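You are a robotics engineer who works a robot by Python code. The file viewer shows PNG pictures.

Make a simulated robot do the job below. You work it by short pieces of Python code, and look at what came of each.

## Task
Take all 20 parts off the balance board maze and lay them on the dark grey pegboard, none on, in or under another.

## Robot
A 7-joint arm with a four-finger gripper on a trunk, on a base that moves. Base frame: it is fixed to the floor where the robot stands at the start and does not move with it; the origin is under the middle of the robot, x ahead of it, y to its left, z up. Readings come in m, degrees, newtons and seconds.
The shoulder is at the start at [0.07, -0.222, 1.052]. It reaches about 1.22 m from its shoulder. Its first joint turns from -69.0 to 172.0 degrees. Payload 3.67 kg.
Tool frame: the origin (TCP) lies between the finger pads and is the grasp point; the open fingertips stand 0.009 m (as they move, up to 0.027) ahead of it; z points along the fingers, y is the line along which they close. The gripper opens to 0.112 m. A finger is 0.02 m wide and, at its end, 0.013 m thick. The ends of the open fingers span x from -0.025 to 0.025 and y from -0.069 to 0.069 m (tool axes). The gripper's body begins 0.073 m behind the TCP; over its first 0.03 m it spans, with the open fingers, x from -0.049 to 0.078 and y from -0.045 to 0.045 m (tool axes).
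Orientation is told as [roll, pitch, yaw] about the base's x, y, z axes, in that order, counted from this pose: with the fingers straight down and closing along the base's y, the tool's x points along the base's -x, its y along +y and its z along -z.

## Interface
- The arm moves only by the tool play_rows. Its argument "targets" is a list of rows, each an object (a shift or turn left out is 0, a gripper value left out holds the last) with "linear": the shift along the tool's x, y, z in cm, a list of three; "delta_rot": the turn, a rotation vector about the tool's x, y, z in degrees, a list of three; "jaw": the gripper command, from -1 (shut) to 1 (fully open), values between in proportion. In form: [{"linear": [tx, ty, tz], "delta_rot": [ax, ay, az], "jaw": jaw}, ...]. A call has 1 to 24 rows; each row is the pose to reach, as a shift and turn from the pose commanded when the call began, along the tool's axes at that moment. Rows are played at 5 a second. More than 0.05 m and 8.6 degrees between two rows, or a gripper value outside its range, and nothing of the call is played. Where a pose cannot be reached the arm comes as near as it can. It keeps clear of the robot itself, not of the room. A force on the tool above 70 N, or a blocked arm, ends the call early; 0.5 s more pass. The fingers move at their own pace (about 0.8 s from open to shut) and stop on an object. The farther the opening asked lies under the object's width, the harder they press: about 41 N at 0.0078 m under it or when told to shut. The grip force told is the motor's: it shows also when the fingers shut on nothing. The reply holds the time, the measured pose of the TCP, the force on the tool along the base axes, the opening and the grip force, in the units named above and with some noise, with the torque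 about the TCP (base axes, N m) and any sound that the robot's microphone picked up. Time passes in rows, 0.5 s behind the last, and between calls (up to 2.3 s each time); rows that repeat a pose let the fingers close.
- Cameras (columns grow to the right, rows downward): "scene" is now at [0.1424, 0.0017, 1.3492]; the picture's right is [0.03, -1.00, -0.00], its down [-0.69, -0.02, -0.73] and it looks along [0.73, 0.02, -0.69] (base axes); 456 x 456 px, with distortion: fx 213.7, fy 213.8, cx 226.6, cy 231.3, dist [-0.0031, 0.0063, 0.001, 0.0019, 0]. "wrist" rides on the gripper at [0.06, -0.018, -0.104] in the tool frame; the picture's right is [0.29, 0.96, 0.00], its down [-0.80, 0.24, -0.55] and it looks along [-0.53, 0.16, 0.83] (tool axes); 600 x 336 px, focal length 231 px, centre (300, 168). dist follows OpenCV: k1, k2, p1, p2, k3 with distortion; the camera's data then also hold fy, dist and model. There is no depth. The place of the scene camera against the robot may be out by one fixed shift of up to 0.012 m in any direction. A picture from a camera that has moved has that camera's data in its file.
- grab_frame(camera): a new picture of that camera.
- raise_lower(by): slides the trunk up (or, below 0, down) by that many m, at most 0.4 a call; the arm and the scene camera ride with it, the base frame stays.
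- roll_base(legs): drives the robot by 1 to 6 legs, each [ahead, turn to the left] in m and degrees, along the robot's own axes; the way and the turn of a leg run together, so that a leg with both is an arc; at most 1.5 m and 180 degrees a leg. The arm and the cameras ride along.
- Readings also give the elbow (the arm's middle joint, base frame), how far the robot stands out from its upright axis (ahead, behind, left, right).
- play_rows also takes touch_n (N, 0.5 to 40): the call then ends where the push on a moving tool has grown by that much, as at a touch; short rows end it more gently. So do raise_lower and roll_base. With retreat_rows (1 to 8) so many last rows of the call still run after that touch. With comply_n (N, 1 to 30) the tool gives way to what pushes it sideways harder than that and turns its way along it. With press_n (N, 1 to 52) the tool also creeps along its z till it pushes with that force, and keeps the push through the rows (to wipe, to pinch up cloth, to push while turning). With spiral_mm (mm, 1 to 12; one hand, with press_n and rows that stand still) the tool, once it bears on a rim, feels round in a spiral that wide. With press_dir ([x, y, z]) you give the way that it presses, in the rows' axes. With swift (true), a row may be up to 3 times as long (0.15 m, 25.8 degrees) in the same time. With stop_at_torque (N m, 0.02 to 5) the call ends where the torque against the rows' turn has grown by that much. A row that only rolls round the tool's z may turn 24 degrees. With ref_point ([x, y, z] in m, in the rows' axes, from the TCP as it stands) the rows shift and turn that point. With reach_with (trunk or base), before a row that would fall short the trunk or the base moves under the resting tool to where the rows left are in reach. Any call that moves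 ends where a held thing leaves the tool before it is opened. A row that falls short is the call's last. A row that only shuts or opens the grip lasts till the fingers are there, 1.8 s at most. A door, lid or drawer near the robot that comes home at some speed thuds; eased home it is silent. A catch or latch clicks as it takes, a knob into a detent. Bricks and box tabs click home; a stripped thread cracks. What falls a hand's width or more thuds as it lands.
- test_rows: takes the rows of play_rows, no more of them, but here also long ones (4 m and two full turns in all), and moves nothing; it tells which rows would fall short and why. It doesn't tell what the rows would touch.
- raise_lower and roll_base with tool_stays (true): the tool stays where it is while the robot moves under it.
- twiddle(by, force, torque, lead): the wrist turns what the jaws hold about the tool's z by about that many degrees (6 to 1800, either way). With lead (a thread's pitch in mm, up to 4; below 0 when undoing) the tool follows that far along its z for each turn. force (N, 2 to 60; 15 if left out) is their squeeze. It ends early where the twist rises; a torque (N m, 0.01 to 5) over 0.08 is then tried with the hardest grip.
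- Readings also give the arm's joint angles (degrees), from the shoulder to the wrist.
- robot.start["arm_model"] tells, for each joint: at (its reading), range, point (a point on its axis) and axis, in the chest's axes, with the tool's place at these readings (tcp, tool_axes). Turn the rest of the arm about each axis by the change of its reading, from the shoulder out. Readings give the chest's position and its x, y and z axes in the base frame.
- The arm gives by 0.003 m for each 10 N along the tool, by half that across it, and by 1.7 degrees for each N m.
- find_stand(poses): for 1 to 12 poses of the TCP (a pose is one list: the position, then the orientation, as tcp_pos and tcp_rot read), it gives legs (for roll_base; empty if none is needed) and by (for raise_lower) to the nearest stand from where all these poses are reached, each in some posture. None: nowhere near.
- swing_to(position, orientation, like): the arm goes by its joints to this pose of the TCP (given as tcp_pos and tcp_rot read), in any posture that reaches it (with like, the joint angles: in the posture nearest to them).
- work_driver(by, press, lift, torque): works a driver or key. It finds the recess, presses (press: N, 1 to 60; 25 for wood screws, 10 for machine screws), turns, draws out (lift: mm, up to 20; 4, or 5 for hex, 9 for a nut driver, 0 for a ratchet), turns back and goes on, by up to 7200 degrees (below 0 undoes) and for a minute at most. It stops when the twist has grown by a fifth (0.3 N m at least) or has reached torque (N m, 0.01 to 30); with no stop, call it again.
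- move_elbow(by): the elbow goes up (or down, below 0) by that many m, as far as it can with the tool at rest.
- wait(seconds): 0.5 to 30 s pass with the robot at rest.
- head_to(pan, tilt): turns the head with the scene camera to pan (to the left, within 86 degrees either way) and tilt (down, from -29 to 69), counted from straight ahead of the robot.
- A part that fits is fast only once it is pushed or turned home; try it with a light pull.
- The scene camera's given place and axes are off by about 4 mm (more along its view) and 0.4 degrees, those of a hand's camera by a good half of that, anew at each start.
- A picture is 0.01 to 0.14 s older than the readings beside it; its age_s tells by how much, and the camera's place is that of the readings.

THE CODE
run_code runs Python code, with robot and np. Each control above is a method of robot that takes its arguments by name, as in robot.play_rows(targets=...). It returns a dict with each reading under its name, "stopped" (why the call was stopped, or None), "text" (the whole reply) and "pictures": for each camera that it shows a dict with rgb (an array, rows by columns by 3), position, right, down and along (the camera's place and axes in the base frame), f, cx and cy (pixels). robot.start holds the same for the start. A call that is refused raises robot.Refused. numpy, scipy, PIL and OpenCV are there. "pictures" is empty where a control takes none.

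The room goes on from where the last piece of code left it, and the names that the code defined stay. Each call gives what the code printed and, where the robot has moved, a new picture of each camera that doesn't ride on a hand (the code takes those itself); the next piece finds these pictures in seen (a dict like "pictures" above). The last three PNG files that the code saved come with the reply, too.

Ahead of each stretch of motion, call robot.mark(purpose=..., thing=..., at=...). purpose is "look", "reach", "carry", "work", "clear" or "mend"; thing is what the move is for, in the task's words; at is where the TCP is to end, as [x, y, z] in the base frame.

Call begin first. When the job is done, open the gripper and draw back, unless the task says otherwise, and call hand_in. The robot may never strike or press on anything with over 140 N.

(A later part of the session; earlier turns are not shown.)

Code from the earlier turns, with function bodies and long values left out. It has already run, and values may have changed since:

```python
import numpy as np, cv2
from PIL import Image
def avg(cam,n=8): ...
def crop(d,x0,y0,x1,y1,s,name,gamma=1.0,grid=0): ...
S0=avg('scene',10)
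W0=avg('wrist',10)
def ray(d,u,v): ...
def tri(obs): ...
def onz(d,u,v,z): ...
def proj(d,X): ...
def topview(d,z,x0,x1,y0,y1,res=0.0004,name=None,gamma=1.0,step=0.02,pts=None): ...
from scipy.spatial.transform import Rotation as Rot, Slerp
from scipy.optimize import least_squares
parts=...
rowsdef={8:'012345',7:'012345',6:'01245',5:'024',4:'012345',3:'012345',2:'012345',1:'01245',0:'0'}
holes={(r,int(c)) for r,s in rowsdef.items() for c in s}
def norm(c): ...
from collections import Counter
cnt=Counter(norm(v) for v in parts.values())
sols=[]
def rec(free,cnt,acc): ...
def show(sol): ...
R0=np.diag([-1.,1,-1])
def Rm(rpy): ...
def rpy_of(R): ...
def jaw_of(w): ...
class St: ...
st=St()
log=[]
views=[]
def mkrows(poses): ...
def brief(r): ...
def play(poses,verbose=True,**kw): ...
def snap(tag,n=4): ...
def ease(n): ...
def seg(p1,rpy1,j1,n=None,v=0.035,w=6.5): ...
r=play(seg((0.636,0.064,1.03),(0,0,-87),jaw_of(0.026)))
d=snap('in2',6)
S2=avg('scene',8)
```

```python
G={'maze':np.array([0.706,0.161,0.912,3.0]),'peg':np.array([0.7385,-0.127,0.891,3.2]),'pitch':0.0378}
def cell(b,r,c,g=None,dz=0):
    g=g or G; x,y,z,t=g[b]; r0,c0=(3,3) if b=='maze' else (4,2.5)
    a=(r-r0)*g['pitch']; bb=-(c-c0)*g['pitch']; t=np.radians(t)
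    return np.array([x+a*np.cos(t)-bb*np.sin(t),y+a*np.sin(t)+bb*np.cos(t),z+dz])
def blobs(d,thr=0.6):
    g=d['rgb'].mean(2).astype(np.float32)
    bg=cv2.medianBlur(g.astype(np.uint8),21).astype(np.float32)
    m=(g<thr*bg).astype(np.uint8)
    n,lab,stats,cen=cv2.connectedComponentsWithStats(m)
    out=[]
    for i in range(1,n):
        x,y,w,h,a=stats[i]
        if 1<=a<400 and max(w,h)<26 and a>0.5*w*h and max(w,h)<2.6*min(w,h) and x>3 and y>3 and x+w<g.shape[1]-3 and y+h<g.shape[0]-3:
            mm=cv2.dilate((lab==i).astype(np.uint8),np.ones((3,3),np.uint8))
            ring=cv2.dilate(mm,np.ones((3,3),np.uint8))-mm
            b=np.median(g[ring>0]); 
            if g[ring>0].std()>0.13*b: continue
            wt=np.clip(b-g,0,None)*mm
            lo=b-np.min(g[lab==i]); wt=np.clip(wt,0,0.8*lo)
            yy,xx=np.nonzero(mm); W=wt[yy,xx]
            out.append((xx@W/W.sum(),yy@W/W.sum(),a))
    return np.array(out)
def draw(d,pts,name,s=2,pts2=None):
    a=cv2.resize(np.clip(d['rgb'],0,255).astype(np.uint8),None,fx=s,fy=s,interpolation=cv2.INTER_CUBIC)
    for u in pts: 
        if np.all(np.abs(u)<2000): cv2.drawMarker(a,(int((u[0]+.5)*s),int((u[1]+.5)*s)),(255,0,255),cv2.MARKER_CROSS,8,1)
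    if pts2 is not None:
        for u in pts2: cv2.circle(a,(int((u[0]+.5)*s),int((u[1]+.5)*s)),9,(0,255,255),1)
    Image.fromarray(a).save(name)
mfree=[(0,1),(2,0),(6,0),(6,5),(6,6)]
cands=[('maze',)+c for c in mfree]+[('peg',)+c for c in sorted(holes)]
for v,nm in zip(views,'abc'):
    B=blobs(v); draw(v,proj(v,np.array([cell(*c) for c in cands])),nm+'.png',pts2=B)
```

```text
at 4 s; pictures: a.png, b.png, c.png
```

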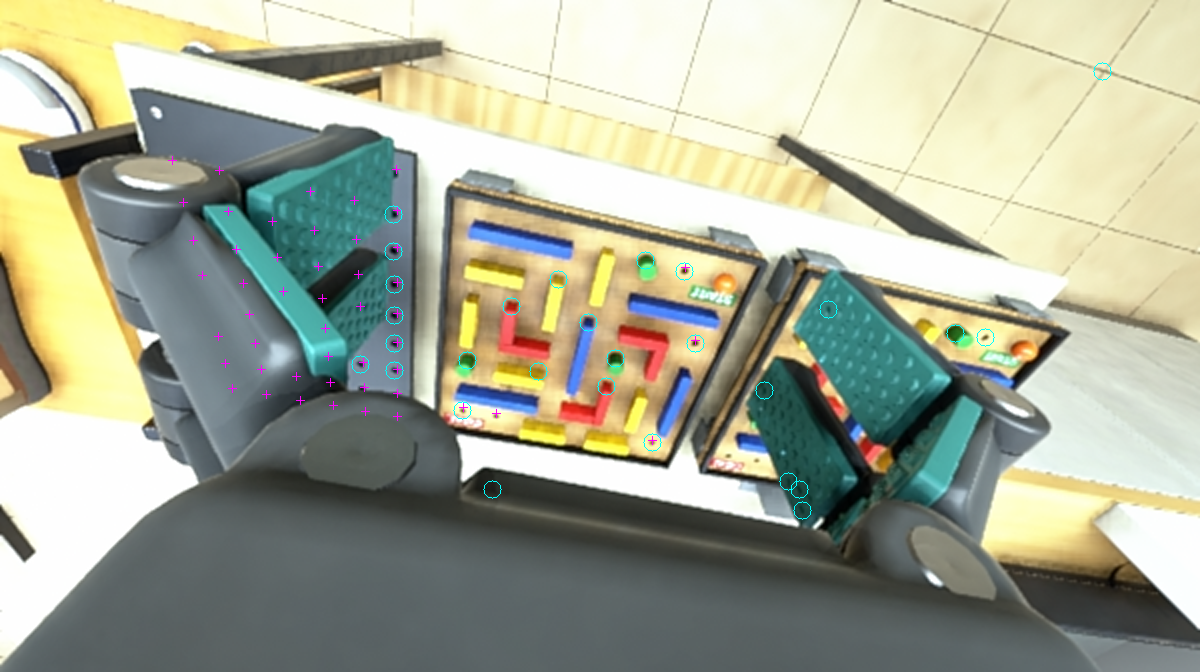

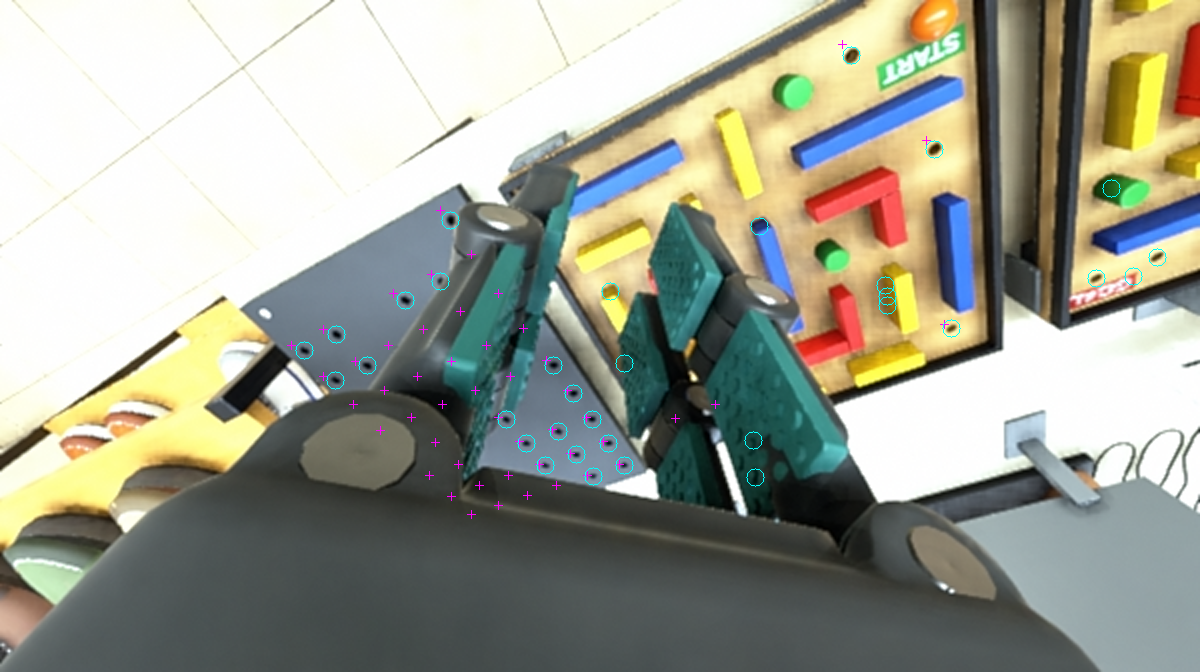

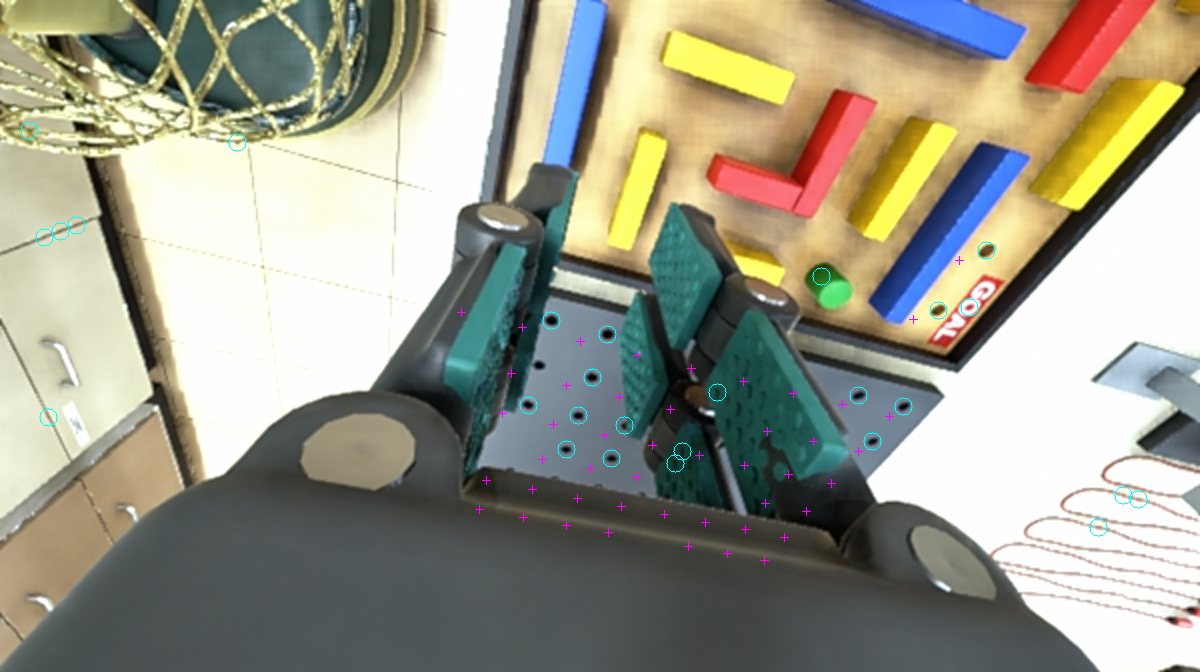

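```python
def match(d,cands,off=(0,0),tol=4,dd=None):
    B=blobs(d); P=proj(dd or d,np.array([cell(*c) for c in cands]))+np.array(off); out=[]
    for c,u in zip(cands,P):
        if not len(B): break
        e=np.linalg.norm(B[:,:2]-u,axis=1); k=e.argmin()
        if e[k]<tol: out.append((c,B[k,:2]))
    return out
obs={0:match(views[0],cands,(0,0.5),2.5),1:match(views[1],cands,(4,2),5),2:match(views[2],cands,(11,-4),6)}
sobs=match(S0,cands,(0,0),3.5)
for k in obs: print(k,[c for c,u in obs[k]])
print(len(sobs))
def corr(d,e,pe=np.zeros(6)):
    # e: camera-frame mounting error (shift, rotvec); pe: base-frame pose noise of this view
    Rc=np.stack([d['right'],d['down'],d['along']],1)
    U,_,Vt=np.linalg.svd(Rc);Rc=U@Vt
    p=np.array(d['position'])+Rc@e[:3]+pe[:3]; Rc=Rot.from_rotvec(pe[3:]).as_matrix()@Rc@Rot.from_rotvec(e[3:]).as_matrix()
    o=dict(d);o['position']=p;o['right'],o['down'],o['along']=Rc.T;return o
def unpack(x):
    return {'maze':x[0:4],'peg':x[4:8],'pitch':x[8]},x[9:15],x[15:21],x[21:].reshape(-1,6)
def BA(obs,sobs,sp=0.0004,sr=0.08,verbose=True):
    ks=sorted(obs)
    def res(x):
        g,e,es,pe=unpack(x);o=[]
        for i,k in enumerate(ks):
            if obs[k]:
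                d=corr(views[k],e,pe[i]);P=np.array([cell(*c,g=g) for c,u in obs[k]]);U=np.array([u for c,u in obs[k]])
                o.append(((proj(d,P)-U)/0.3).ravel())
        d=corr(S0,es);P=np.array([cell(*c,g=g) for c,u in sobs]);U=np.array([u for c,u in sobs]);o.append(((proj(d,P)-U)/0.3).ravel())
        o+= [e[:3]/0.0025,e[3:]/np.radians(0.25),es[:3]/0.008,es[3:]/np.radians(0.4),(pe[:,:3]/sp).ravel(),(pe[:,3:]/np.radians(sr)).ravel()]
        return np.concatenate(o)
    x0=np.concatenate([G['maze'],G['peg'],[G['pitch']],np.zeros(12+6*len(ks))])
    s=least_squares(res,x0,loss='soft_l1',f_scale=2,x_scale='jac')
    g,e,es,pe=unpack(s.x);sd=np.sqrt(np.diag(np.linalg.inv(s.jac.T@s.jac)))
    if verbose:
        print('maze',g['maze'],sd[:4],'\npeg',g['peg'],sd[4:8],'\npitch %.5f'%g['pitch'],sd[8],'\ne mm',e[:3]*1e3,np.degrees(e[3:]),sd[9:12]*1e3,'\nes',es[:3]*1e3,np.degrees(es[3:]))
        for i,k in enumerate(ks):
            if obs[k]:
                d=corr(views[k],e,pe[i]);P=np.array([cell(*c,g=g) for c,u in obs[k]]);U=np.array([u for c,u in obs[k]]);rr=np.linalg.norm(proj(d,P)-U,axis=1)
                print(k,views[k]['tag'],len(rr),'rms %.2f max %.2f'%(np.sqrt((rr**2).mean()),rr.max()),np.round(pe[i,:3]*1e3,2),np.round(np.degrees(pe[i,3:]),2))
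    return g,e,es,dict(zip(ks,pe))
g,E,ES,PE=BA(obs,sobs)
```

```text
0 [('maze', 0, 1), ('maze', 2, 0), ('maze', 6, 0), ('maze', 6, 6), ('peg', 1, 0), ('peg', 2, 0), ('peg', 3, 0), ('peg', 4, 0), ('peg', 5, 0), ('peg', 6, 0), ('peg', 6, 1)]
1 [('maze', 0, 1), ('maze', 2, 0), ('maze', 6, 0), ('peg', 0, 0), ('peg', 1, 1), ('peg', 1, 2), ('peg', 1, 4), ('peg', 1, 5), ('peg', 2, 4), ('peg', 2, 5), ('peg', 4, 0), ('peg', 5, 0), ('peg', 5, 2), ('peg', 6, 0), ('peg', 6, 1), ('peg', 6, 2), ('peg', 7, 0), ('peg', 7, 1), ('peg', 7, 2), ('peg', 8, 0), ('peg', 8, 1)]
2 [('maze', 6, 5), ('maze', 6, 6), ('peg', 1, 0), ('peg', 1, 2), ('peg', 2, 0), ('peg', 2, 1), ('peg', 2, 2), ('peg', 2, 3), ('peg', 3, 2), ('peg', 3, 3), ('peg', 7, 0), ('peg', 8, 0), ('peg', 8, 1)]
45
maze [0.7276 0.1675 0.8959 3.3265] [0.0015 0.0013 0.0033 0.2336] 
peg [ 0.7651 -0.1391  0.8683  3.3665] [0.0016 0.0014 0.0033 0.2182] 
pitch 0.03977 0.00023883758592126313 
e mm [-0.1163  2.4617  1.5942] [-0.2907  0.169  -0.0174] [1.0538 1.7609 2.2378] 
es [ 5.147   2.3993 -3.3432] [0.0421 0.1195 0.1102]
0 start 11 rms 0.16 max 0.39 [0.05 0.1  0.13] [ 0.05 -0.03  0.01]
1 in1 21 rms 0.29 max 1.10 [-0.06 -0.07 -0.29] [-0.03  0.07 -0.01]
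2 in2 13 rms 0.30 max 1.01 [ 0.02 -0.01  0.15] [-0.02 -0.04  0.01]
at 4 s; pictures: none, as the robot has not moved
```

```python
G=g
cv=lambda k: corr(views[k],E,PE.get(k,np.zeros(6)))
crop(views[2],260,0,460,170,6,'a.png',grid=10)
crop(views[1],270,0,500,200,5,'b.png',grid=10)
crop(views[2],230,70,380,230,7,'c.png',grid=10,gamma=0.8)
```

```text
at 4 s; pictures: a.png, b.png, c.png
```

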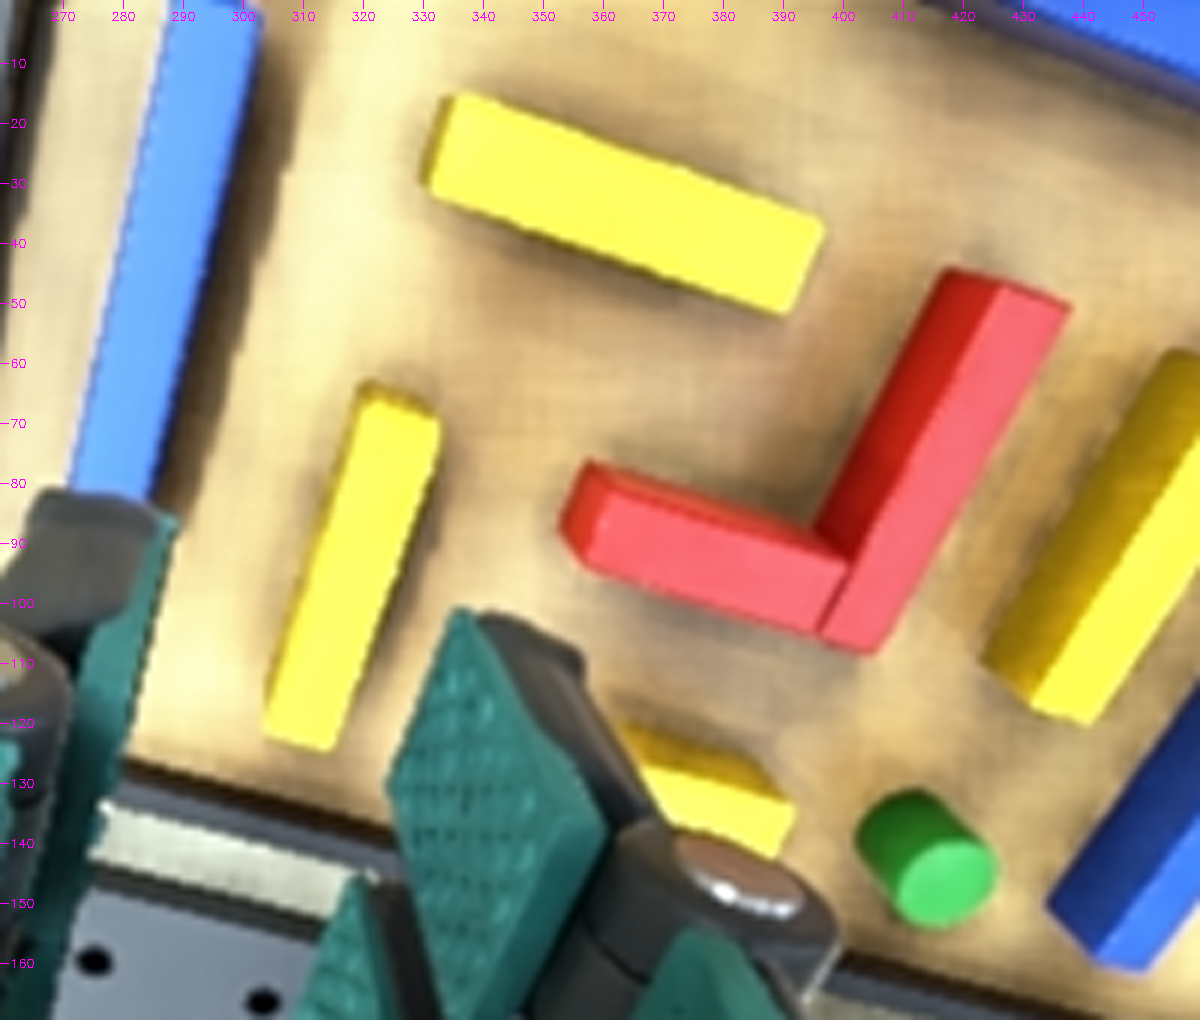

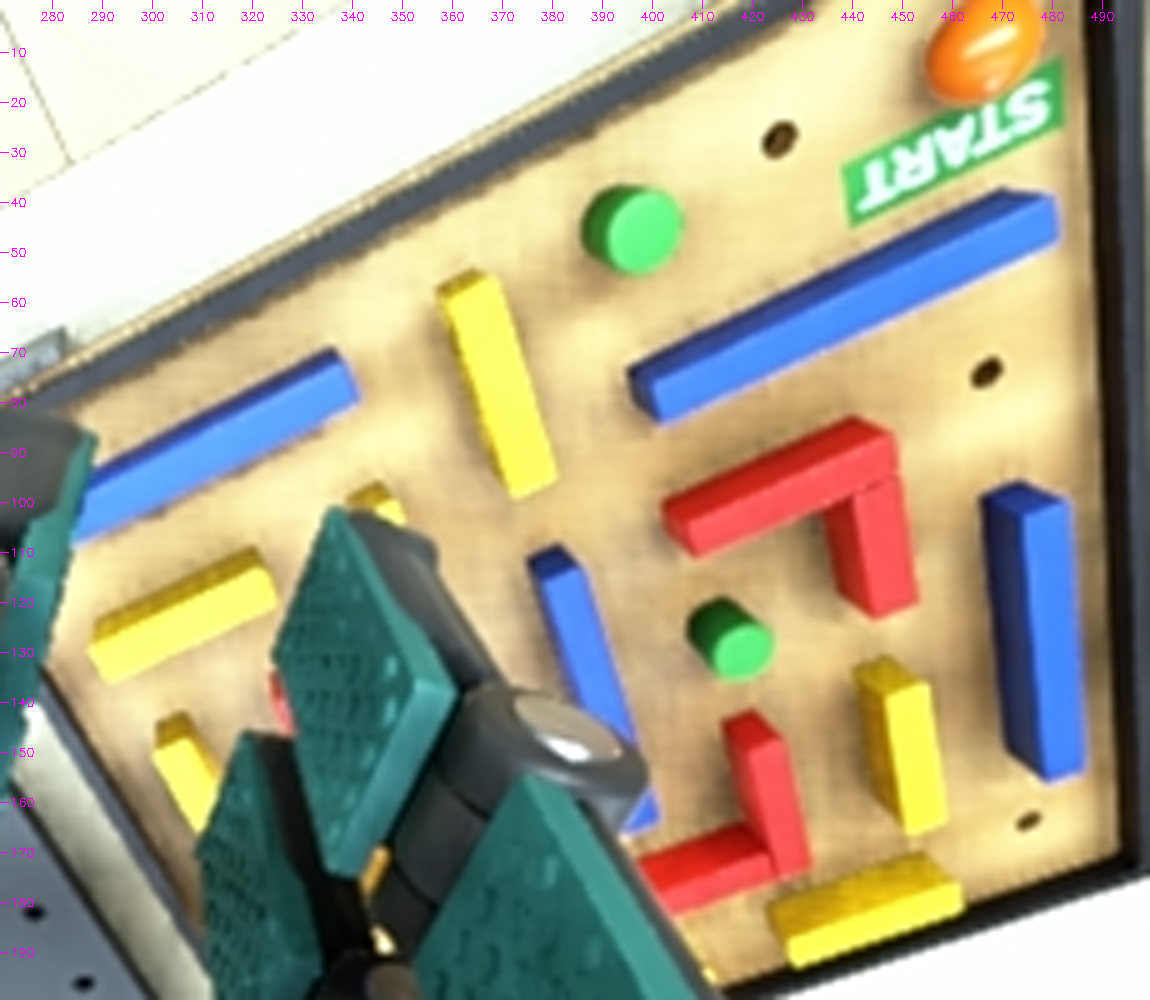

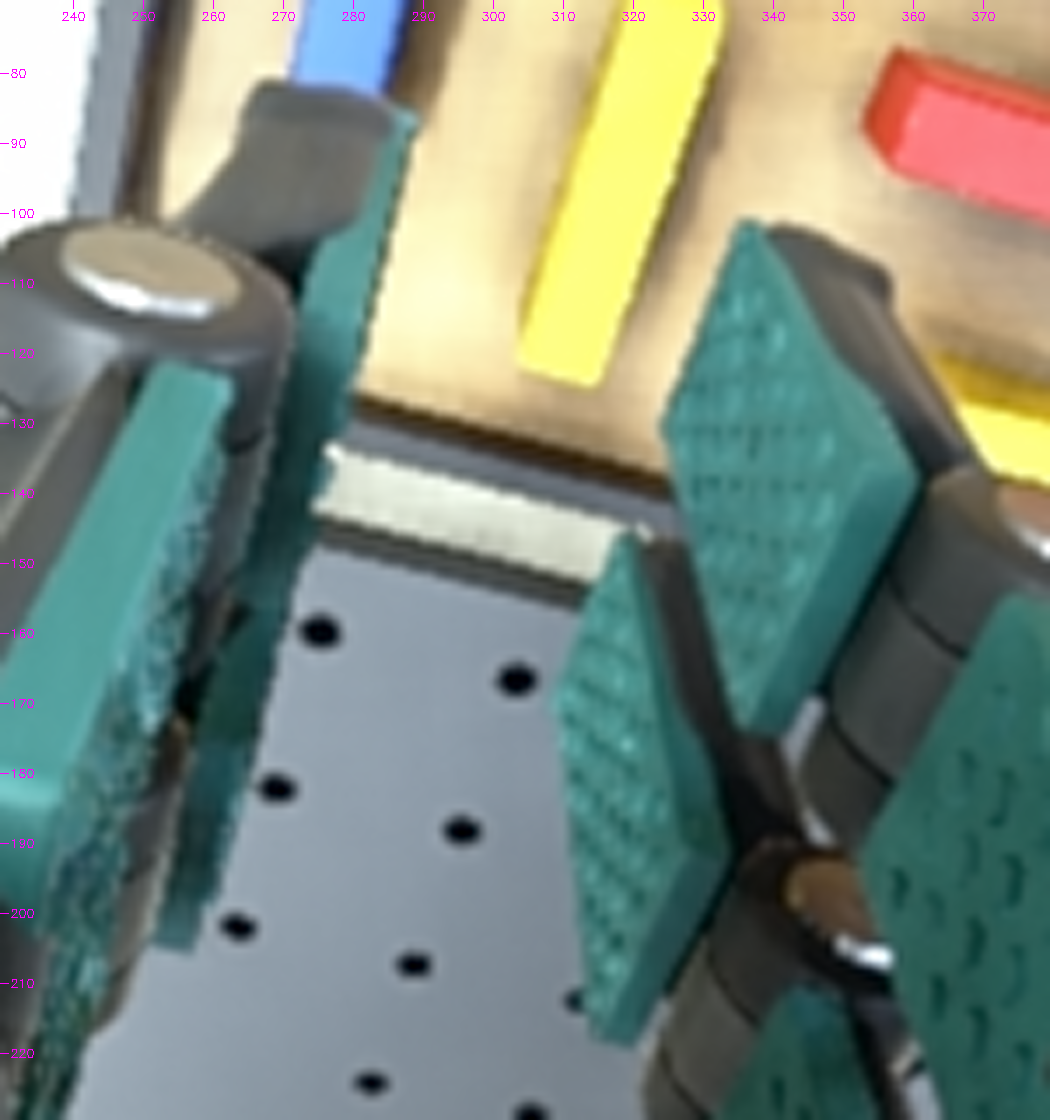

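```python
def ray_tool(d,u,v,R=None,p=None):
    o,r=ray(d,u,v); R=Rm(d['rot']); return R.T@(o-d['tcp']),R.T@r
d2=cv(2)
for (u,v),y in [((334.7,100.8),.01315),((324.2,130.5),.01315),((318,146),.01315),((308.7,169),.01315),((356,137.5),.01315),((334,173.5),.01315)]:
    o,r=ray_tool(d2,u,v); print((u,v),o+r*(y-o[1])/r[1])
o,r=ray_tool(d2,289,87); print(o+r*(0.025-o[0])/r[0])
o,r=ray_tool(d2,334.7,100.8); print(o+r*(0.025-o[0])/r[0])
d1=cv(1)
def loc(b,X):
    x,y,z,t=G[b];t=np.radians(t);dx,dy=X[0]-x,X[1]-y
    return np.array([dx*np.cos(t)+dy*np.sin(t),-dx*np.sin(t)+dy*np.cos(t),X[2]-z])
# YH1 top corners in views 1, 2
for a,b in [((325,120.5),(333,69.5)),((290.5,136),(314.7,124.7)),((287.5,129.5),(303.3,122)),((322,113),(320,65.5))]:
    X,e=tri([(d1,*a),(d2,*b)]);print(X,loc('maze',X),e)
print('G3',tri([(cv(0),231.7,184.3),(d2,417.3,146.7)]))
print('G2',tri([(cv(0),307.3,183.8),(d1,417.5,129.5)]))
print('G1',tri([(cv(0),323.3,135.3),(d1,397,45.5)]))
print('ball',tri([(cv(0),362,141.3),(d1,466.7,8.5),(corr(S0,ES),137,231)]), cell('maze',0,0))
# vertical edge of red LB
b=onz(d2,417,44,G['maze'][2]);print(loc('maze',b))
for h in (0.016,0.018,0.02,0.022,0.024): print(h,proj(d2,b+[0,0,h]))
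b=onz(d2,434,150.5,G['maze'][2]);print(loc('maze',b))
for h in (0.016,0.018,0.02,0.022,0.024): print(h,proj(d2,b+[0,0,h]))
```

```text
(334.7, 100.8) [0.0247 0.0132 0.0222]
(324.2, 130.5) [0.0074 0.0132 0.0197]
(318, 146) [-0.0035  0.0132  0.02  ]
(308.7, 169) [-0.0216  0.0132  0.0207]
(356, 137.5) [ 0.0279  0.0132 -0.0291]
(334, 173.5) [ 0.008   0.0132 -0.0245]
[ 0.025  -0.013   0.0206]
[0.025  0.0129 0.0212]
[0.657  0.091  0.9204] [-0.075  -0.0723  0.0245] [0.0003914165962503112, 0.00039141659625036154]
[0.6621 0.0362 0.9146] [-0.0731 -0.1273  0.0187] [4.7065168484201516e-05, 4.7065168484199625e-05]
[0.6491 0.0375 0.9202] [-0.0859 -0.1253  0.0242] [0.0003084822814891461, 0.0003084822814892414]
[0.6448 0.0907 0.9221] [-0.0871 -0.0719  0.0262] [6.799692435141529e-05, 6.799692435133638e-05]
G3 (array([0.7746, 0.0504, 0.9148]), [0.000852289818309308, 0.0008522898183091539])
G2 (array([0.7236, 0.2064, 0.917 ]), [5.4473267160073976e-05, 5.447326716006158e-05])
G1 (array([0.6045, 0.1986, 0.9195]), [0.0005221280500883426, 0.000522128050088313])
ball (array([0.6005, 0.2791, 0.9082]), [0.0006909128062921638, 0.0004751427590793117, 0.0003164891738833755]) [0.6016 0.2797 0.8959]
[-0.0048 -0.0335  0.    ]
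0.016 [[424.8585  46.0883]]
0.018 [[425.9157  46.3692]]
0.02 [[426.991  46.655]]
0.022 [[428.0849  46.9456]]
0.024 [[429.1977  47.2414]]
[ 0.0761 -0.1259  0.    ]
0.016 [[440.8477 157.5344]]
0.018 [[441.7532 158.4647]]
0.02 [[442.6705 159.4069]]
0.022 [[443.5997 160.3615]]
0.024 [[444.5411 161.3285]]
at 4 s; pictures: none, as the robot has not moved
```

```python
def center(b,cs): return np.mean([cell(b,*c) for c in cs],0)
c=center('maze',parts['YH1']);print(c)
yawH=G['maze'][3]-90
robot.mark(purpose='reach',thing='yellow wall on the maze',at=[float(c[0]),float(c[1]),0.923])
r=play(seg((c[0],c[1],0.958),(0,0,yawH),jaw_of(0.026),v=0.025))
d=snap('in3',6)
def addview(k,cands,tol=4):
    obs[k]=match(views[k],cands,(0,0),tol,dd=cv(k))
addview(3,cands)
G,E,ES,PE=BA(obs,sobs)
def boxpts(b,cs,h=0.02,t=0.006):
    P=[cell(b,*c) for c in cs];a=np.radians(G[b][3]);ex=np.array([np.cos(a),np.sin(a),0]);ey=np.array([-np.sin(a),np.cos(a),0])
    L=np.array([[p@ex,p@ey] for p in P]);lo=L.min(0)-t;hi=L.max(0)+t
    return np.array([ex*u+ey*v+[0,0,G[b][2]+z] for z in (0,h) for u,v in [(lo[0],lo[1]),(hi[0],lo[1]),(hi[0],hi[1]),(lo[0],hi[1])]])
pts=np.vstack([boxpts('maze',parts[n]) for n in ('YH1','YV2','YH2','BH3','BH1','YV3')])
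draw(d,proj(cv(3),pts),'a.png',pts2=[u for c,u in obs[3]])
```

```text
[0.654  0.0636 0.8959]
t=5.4 p=[0.6543, 0.0652, 0.9569] rot=[-0.1, 0.0, -86.6] F=[0.0, 0.4, 1.5] M=[0.02, -0.01, 0.01] w=0.0263 g=0.0 stop=None err_mm [ 0.3027  1.5674 -1.1   ]
    ["joints allow a turn about the tool's z of: [220.0, -160.0]"]
maze [0.7292 0.1684 0.8935 3.3439] [0.0012 0.0011 0.0029 0.2306] 
peg [ 0.767  -0.1403  0.8656  3.3783] [0.0013 0.0012 0.0029 0.2138] 
pitch 0.04007 0.00017008490742350857 
e mm [0.6247 2.2474 1.5476] [-0.2926  0.1461 -0.0258] [0.9235 1.6975 2.2213] 
es [ 5.398   3.6707 -5.8051] [0.045  0.1123 0.1066]
0 start 11 rms 0.19 max 0.46 [0.   0.11 0.25] [ 0.06 -0.05  0.01]
1 in1 21 rms 0.29 max 1.08 [-0.   -0.11 -0.37] [-0.03  0.06 -0.01]
2 in2 13 rms 0.31 max 1.05 [ 0.17  0.05 -0.16] [ 0.04 -0.04  0.03]
3 in3 8 rms 1.27 max 3.57 [-0.15 -0.04  0.27] [-0.04  0.02 -0.02]
at 5 s; pictures: scene, a.png
```

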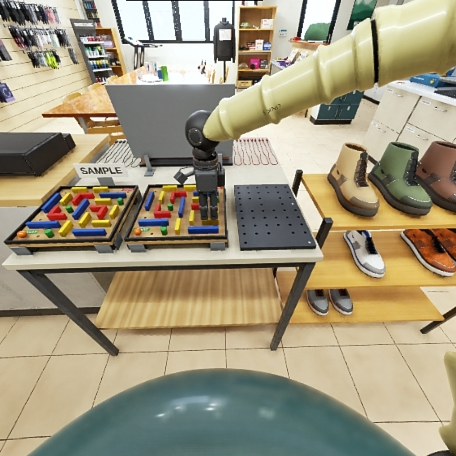

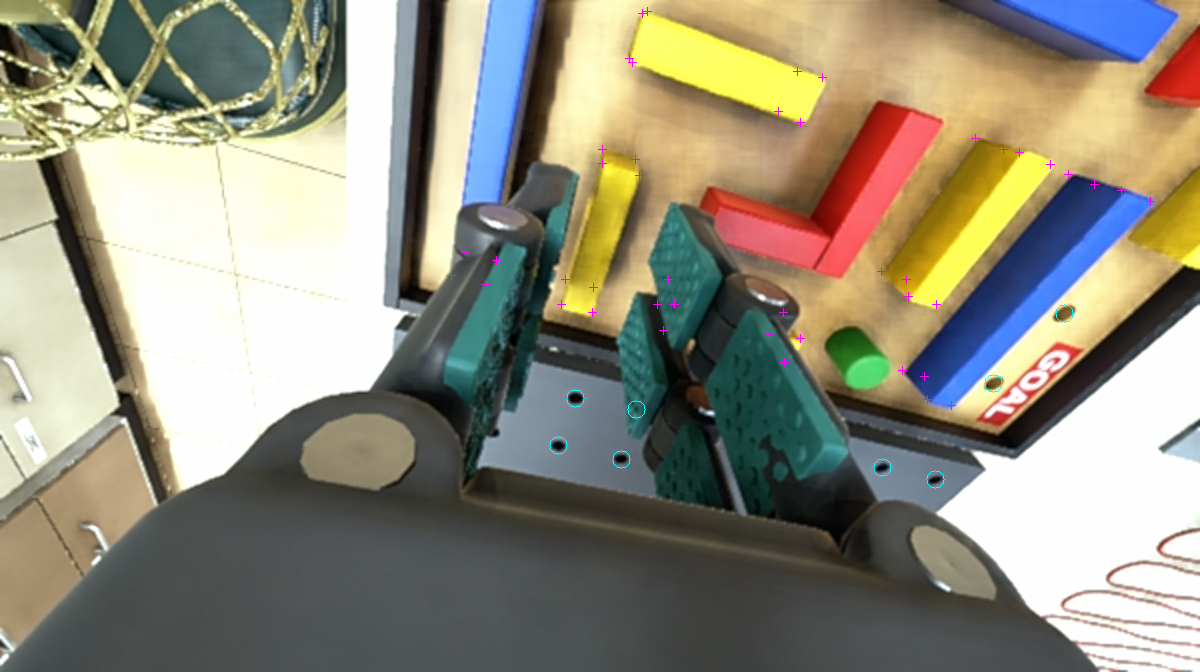

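```python
CAMOFF=np.array([0.060,-0.018,-0.104])
_r=np.array([0.288,0.9576,0.0]);_a=np.array([-0.5307,0.1596,0.8324]);_r/=np.linalg.norm(_r);_a-=_r*(_a@_r);_a/=np.linalg.norm(_a)
CAMR=np.stack([_r,np.cross(_a,_r),_a],1)
def toolpose(d):
    Rc=np.stack([d['right'],d['down'],d['along']],1);U,_,Vt=np.linalg.svd(Rc);R=U@Vt@CAMR.T
    return np.array(d['position'])-R@CAMOFF,R
cmds=[(0.4937,0.121,1.206),(0.585,0.085,1.115),(0.636,0.064,1.03),tuple(st.p)]
for v,c_ in zip(views,cmds):
    p,R=toolpose(v);print((p-c_)*1e3,(v['tcp']-c_)*1e3,rpy_of(R),v['rot'])
def prune(th=0.9):
    for k in obs:
        if obs[k]:
            P=np.array([cell(*c) for c,u in obs[k]]);U=np.array([u for c,u in obs[k]]);rr=np.linalg.norm(proj(cv(k),P)-U,axis=1)
            obs[k]=[o for o,e in zip(obs[k],rr) if e<th]
prune()
import inspect
def BA(obs,sobs,sp=0.0004,sr=0.08,verbose=True,show=None):
    ks=sorted(obs)
    def res(x):
        g,e,es,pe=unpack(x);o=[]
        for i,k in enumerate(ks):
            if obs[k]:
                d=corr(views[k],e,pe[i]);P=np.array([cell(*c,g=g) for c,u in obs[k]]);U=np.array([u for c,u in obs[k]])
                o.append(((proj(d,P)-U)/0.25).ravel())
        d=corr(S0,es);P=np.array([cell(*c,g=g) for c,u in sobs]);U=np.array([u for c,u in sobs]);o.append(((proj(d,P)-U)/0.3).ravel())
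        o+= [[(g['pitch']-0.04)/1e-5],e[:3]/0.0025,e[3:]/np.radians(0.25),es[:3]/0.008,es[3:]/np.radians(0.4),(pe[:,:3]/sp).ravel(),(pe[:,3:]/np.radians(sr)).ravel()]
        return np.concatenate(o)
    x0=np.concatenate([G['maze'],G['peg'],[G['pitch']],E,ES]+[PE.get(k,np.zeros(6)) for k in ks])
    s=least_squares(res,x0,loss='soft_l1',f_scale=2,x_scale='jac',max_nfev=25)
    g,e,es,pe=unpack(s.x);sd=np.sqrt(np.diag(np.linalg.inv(s.jac.T@s.jac)))
    if verbose:
        print('maze',g['maze'],sd[:4],'\npeg',g['peg'],sd[4:8],'\ne mm',e[:3]*1e3,np.degrees(e[3:]),sd[9:12]*1e3)
        for i,k in enumerate(ks):
            if obs[k] and (show is None or k>=show):
                d=corr(views[k],e,pe[i]);P=np.array([cell(*c,g=g) for c,u in obs[k]]);U=np.array([u for c,u in obs[k]]);rr=np.linalg.norm(proj(d,P)-U,axis=1)
                print(k,views[k]['tag'],len(rr),'rms %.2f max %.2f'%(np.sqrt((rr**2).mean()),rr.max()),np.round(pe[i,:3]*1e3,2),np.round(np.degrees(pe[i,3:]),2))
    return g,e,es,dict(zip(ks,pe))
G,E,ES,PE=BA(obs,sobs)
crop(views[3],260,60,380,180,8,'a.png',grid=10)
print(center('maze',parts['YH1']))
```

```text
[-0.4024 -2.1273 -0.9061] [ 0.3 -0.3 -0.3] [-0.0184  0.0003  0.0057] [-0.1  0.   0. ]
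[ 0.6554 -1.6004  0.5177] [ 0.3 -1.8  0.3] [  0.1146   0.0177 -40.2008] [  0.    0.1 -40.2]
[-0.0469 -0.1075 -0.0946] [-0.1 -0.7  0.1] [ -0.1933   0.033  -87.2029] [ -0.1   0.  -87.2]
[ 0.9282  2.0826 -0.7216] [ 0.3027  1.5674 -1.1   ] [ -0.1283   0.078  -86.5611] [ -0.1   0.  -86.6]
maze [0.7289 0.1683 0.8942 3.3524] [0.0009 0.0009 0.0026 0.2256] 
peg [ 0.7667 -0.14    0.8663  3.3365] [0.0009 0.001  0.0026 0.2136] 
e mm [0.1817 2.1699 1.477 ] [-0.323   0.1939 -0.0083] [0.7011 1.616  2.1943]
0 start 11 rms 0.15 max 0.37 [0.02 0.1  0.25] [ 0.04 -0.05  0.02]
1 in1 20 rms 0.17 max 0.54 [-0.01 -0.1  -0.38] [-0.03  0.06 -0.  ]
2 in2 12 rms 0.09 max 0.17 [ 0.23  0.03 -0.22] [ 0.04 -0.05  0.02]
3 in3 7 rms 0.06 max 0.10 [-0.22 -0.01  0.35] [-0.03 -0.   -0.03]
[0.6549 0.0638 0.8942]
at 5 s; pictures: a.png
```

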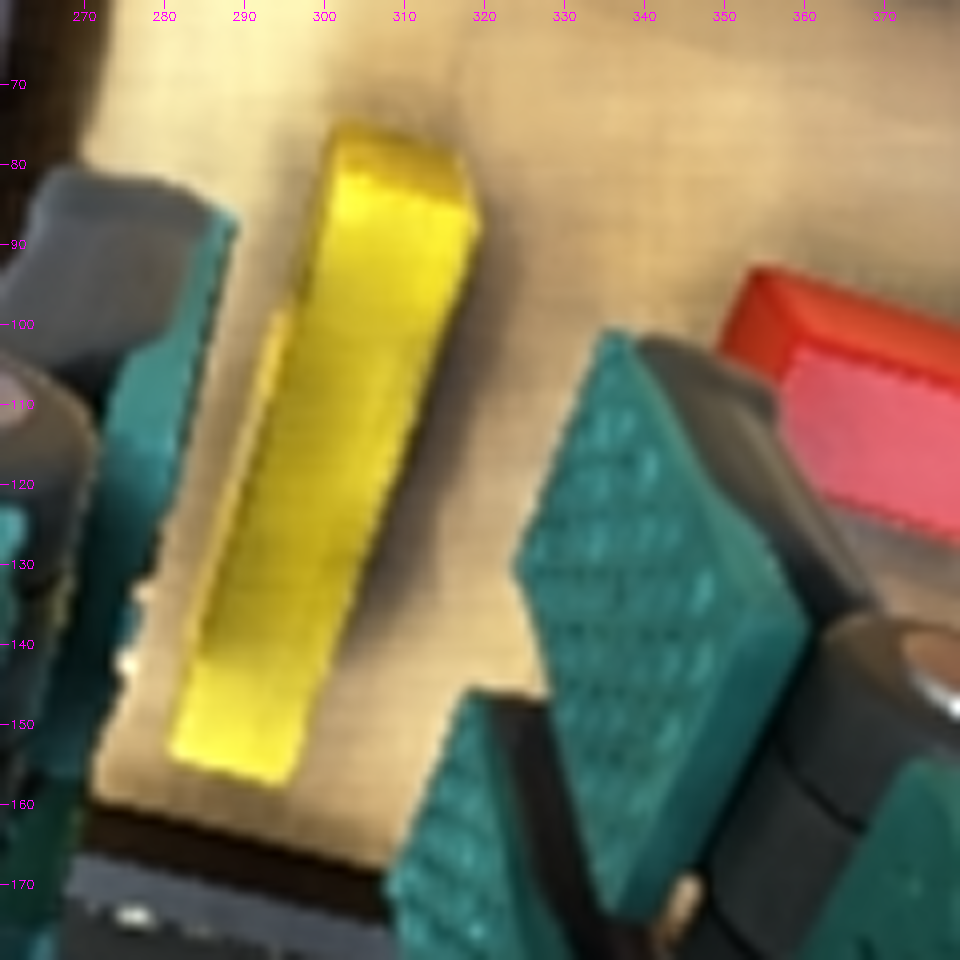

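```python
def actual(d=None):
    d=d or robot.grab_frame(camera='wrist')['pictures']['wrist']; return toolpose(d)
pa,Ra=actual(); bias=pa-st.p; print(bias*1e3)
c=center('maze',parts['YH1']); tgt=np.array([c[0],c[1],0.9225])
r=play(seg(tgt-bias,(0,0,G['maze'][3]-90),jaw_of(0.026),n=4),touch_n=8)
pa,Ra=actual(); print('act-tgt',(pa-tgt)*1e3,rpy_of(Ra),'bias',(pa-st.p)*1e3)
d=snap('at1',4)
crop(d,230,40,430,240,5,'a.png',grid=10)
```

```text
[ 0.9282  2.0826 -0.7216]
t=7.8 p=[0.6524, 0.0632, 0.9231] rot=[-0.1, 0.0, -86.6] F=[0.7, 0.4, -0.3] M=[0.02, 0.01, 0.02] w=0.0263 g=0.1 stop=None err_mm [-1.5399  1.5163 -0.1216]
    ["joints allow a turn about the tool's z of: [220.0, -160.0]"]
act-tgt [-2.3205 -1.0336  1.4373] [ -0.0666   0.1357 -86.545 ] bias [-1.3923  1.049   0.7157]
at 8 s; pictures: scene, a.png
```

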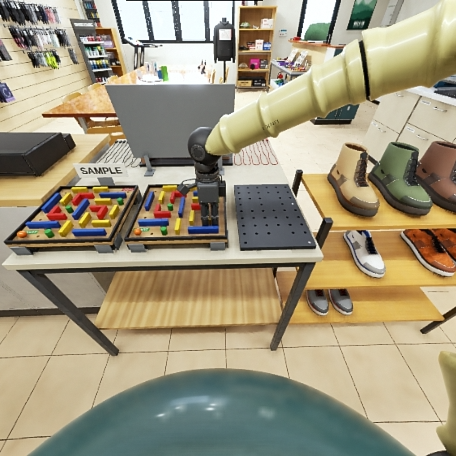

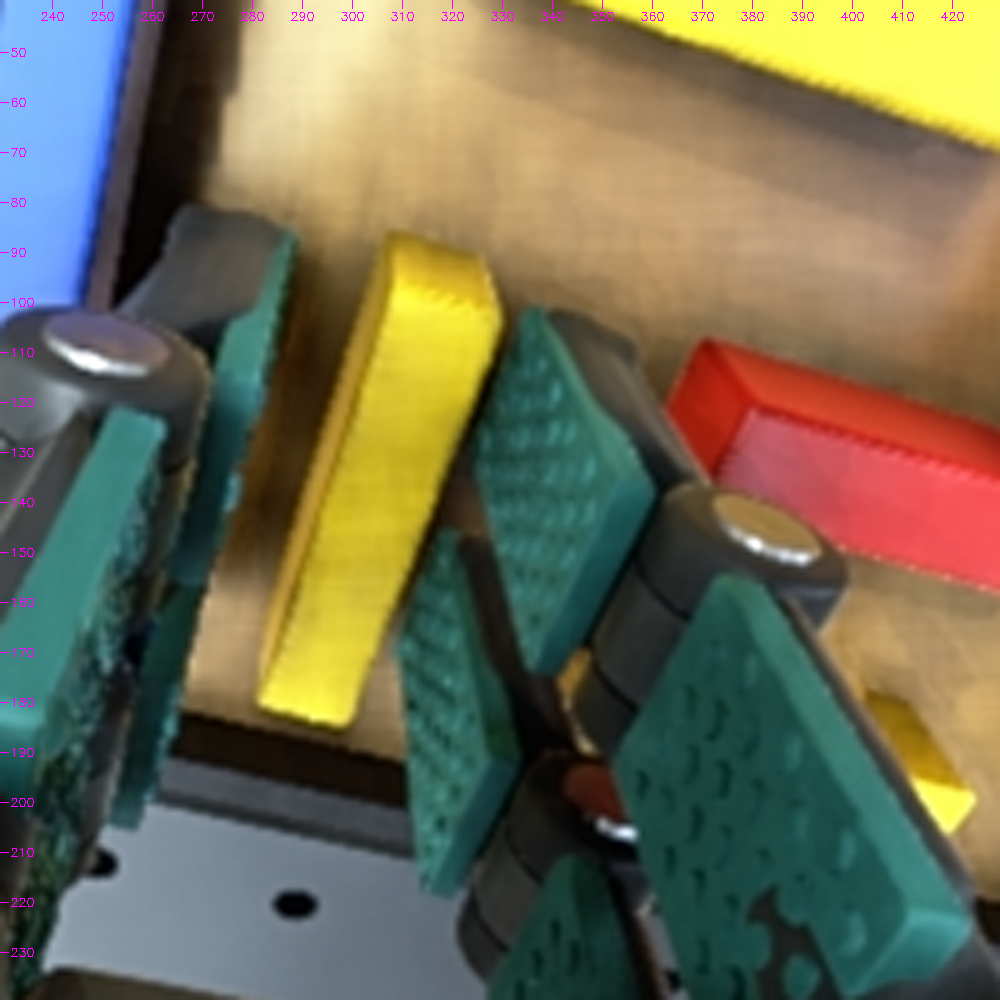

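```python
track=[]
def note_track(tag):
    pa,Ra=actual(); track.append(dict(tag=tag,cmd=st.p.copy(),cmdR=st.R.copy(),act=pa,actR=Ra,q=st.last['joint angles'],F=st.last['contact_force'],tcp=st.last['tcp_pos']))
    return pa,Ra
note_track('at1')
p1=st.p+(tgt-pa)*np.array([0.9,0.9,0.5])
r=play([(p1,st.R,jaw_of(0.019)),(p1,st.R,jaw_of(0.005)),(p1,st.R,jaw_of(0.005))])
pa,Ra=note_track('grip1'); print('act-tgt',(pa-tgt)*1e3,rpy_of(Ra),'bias',(pa-st.p)*1e3)
d=snap('grip1',4)
crop(d,230,40,430,240,5,'a.png',grid=10)
for l in log: print(l['joint angles'],l['tcp_pos'],l['chest position'])
```

```text
t=8.7 p=[0.6533, 0.062, 0.9233] rot=[-0.2, 0.2, -86.5] F=[-0.5, 0.0, 3.2] M=[0.05, 0.0, 0.0] w=0.0120 g=34.3 stop=None err_mm [-2.7284 -0.6139  0.797 ]
    ['mean force: [-1.7, 0.39, 2.57]', "joints allow a turn about the tool's z of: [220.0, -160.0]"]
act-tgt [ 1.0833 -1.5246  0.8359] [ -0.2193   0.1876 -86.4605] bias [-0.0769 -0.3723  0.833 ]
[134.5, 20.4, 71.9, 105.7, 130.2, 80.3, -64.9] [0.5853, 0.0832, 1.1153] [0.0007, -0.0003, 1.0523]
[135.9, 17.4, 58.2, 105.5, 131.0, 68.8, -25.3] [0.6359, 0.0633, 1.0301] [0.0002, -0.0015, 1.0527]
[131.5, 15.5, 54.9, 105.6, 127.1, 63.5, -25.1] [0.6543, 0.0652, 0.9569] [0.0002, -0.0015, 1.0523]
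[129.8, 15.1, 53.5, 106.9, 124.8, 60.8, -23.7] [0.6524, 0.0632, 0.9231] [0.0001, -0.0015, 1.0523]
[129.5, 15.2, 53.5, 106.5, 124.9, 60.8, -24.0] [0.6533, 0.062, 0.9233] [0.0, -0.0016, 1.0523]
at 9 s; pictures: scene, a.png
```

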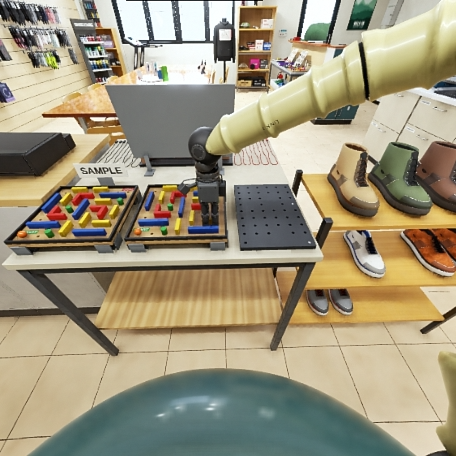

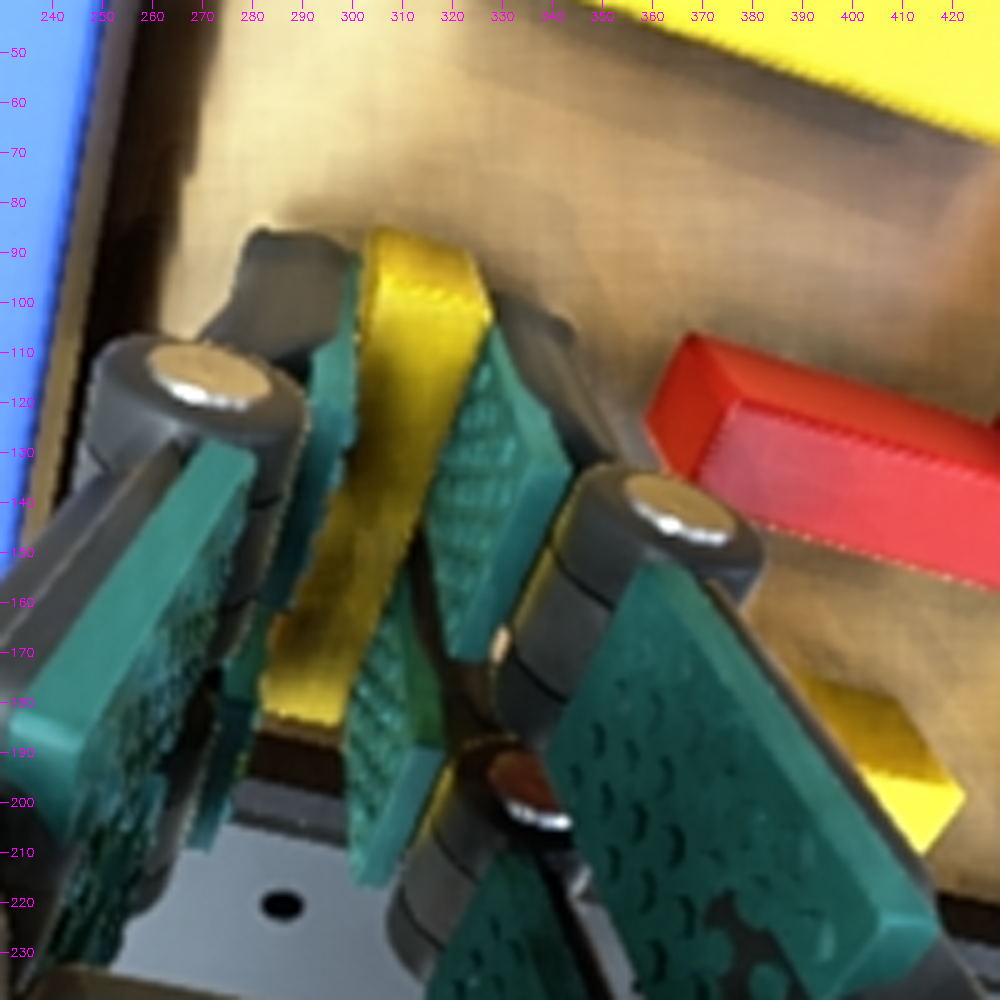

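```python
robot.mark(purpose='carry',thing='yellow wall',at=[float(v) for v in center('peg',[(4,4),(4,5)])+[0,0,0.029]])
pgrip=st.p.copy()
r=play(seg(st.p+[0,0,0.042],rpy_of(st.R),st.jaw,n=5),touch_n=15)
pa,Ra=note_track('lift1'); print('bias',(pa-st.p)*1e3,rpy_of(Ra))
d=snap('lift1',6)
S3=avg('scene',10)
crop(d,230,40,430,240,5,'a.png',grid=10)
crop(S3,180,185,240,245,16,'b.png',grid=10)
```

```text
t=10.8 p=[0.6547, 0.0616, 0.9643] rot=[0.0, 0.2, -86.6] F=[-0.8, -0.3, 0.7] M=[-0.01, -0.01, 0.03] w=0.0120 g=34.7 stop=None err_mm [-1.3284 -1.0139 -0.203 ]
    ["joints allow a turn about the tool's z of: [220.0, -160.0]"]
bias [-1.7175 -0.7025  0.9157] [  0.026    0.0856 -86.6523]
at 11 s; pictures: scene, a.png, b.png
```

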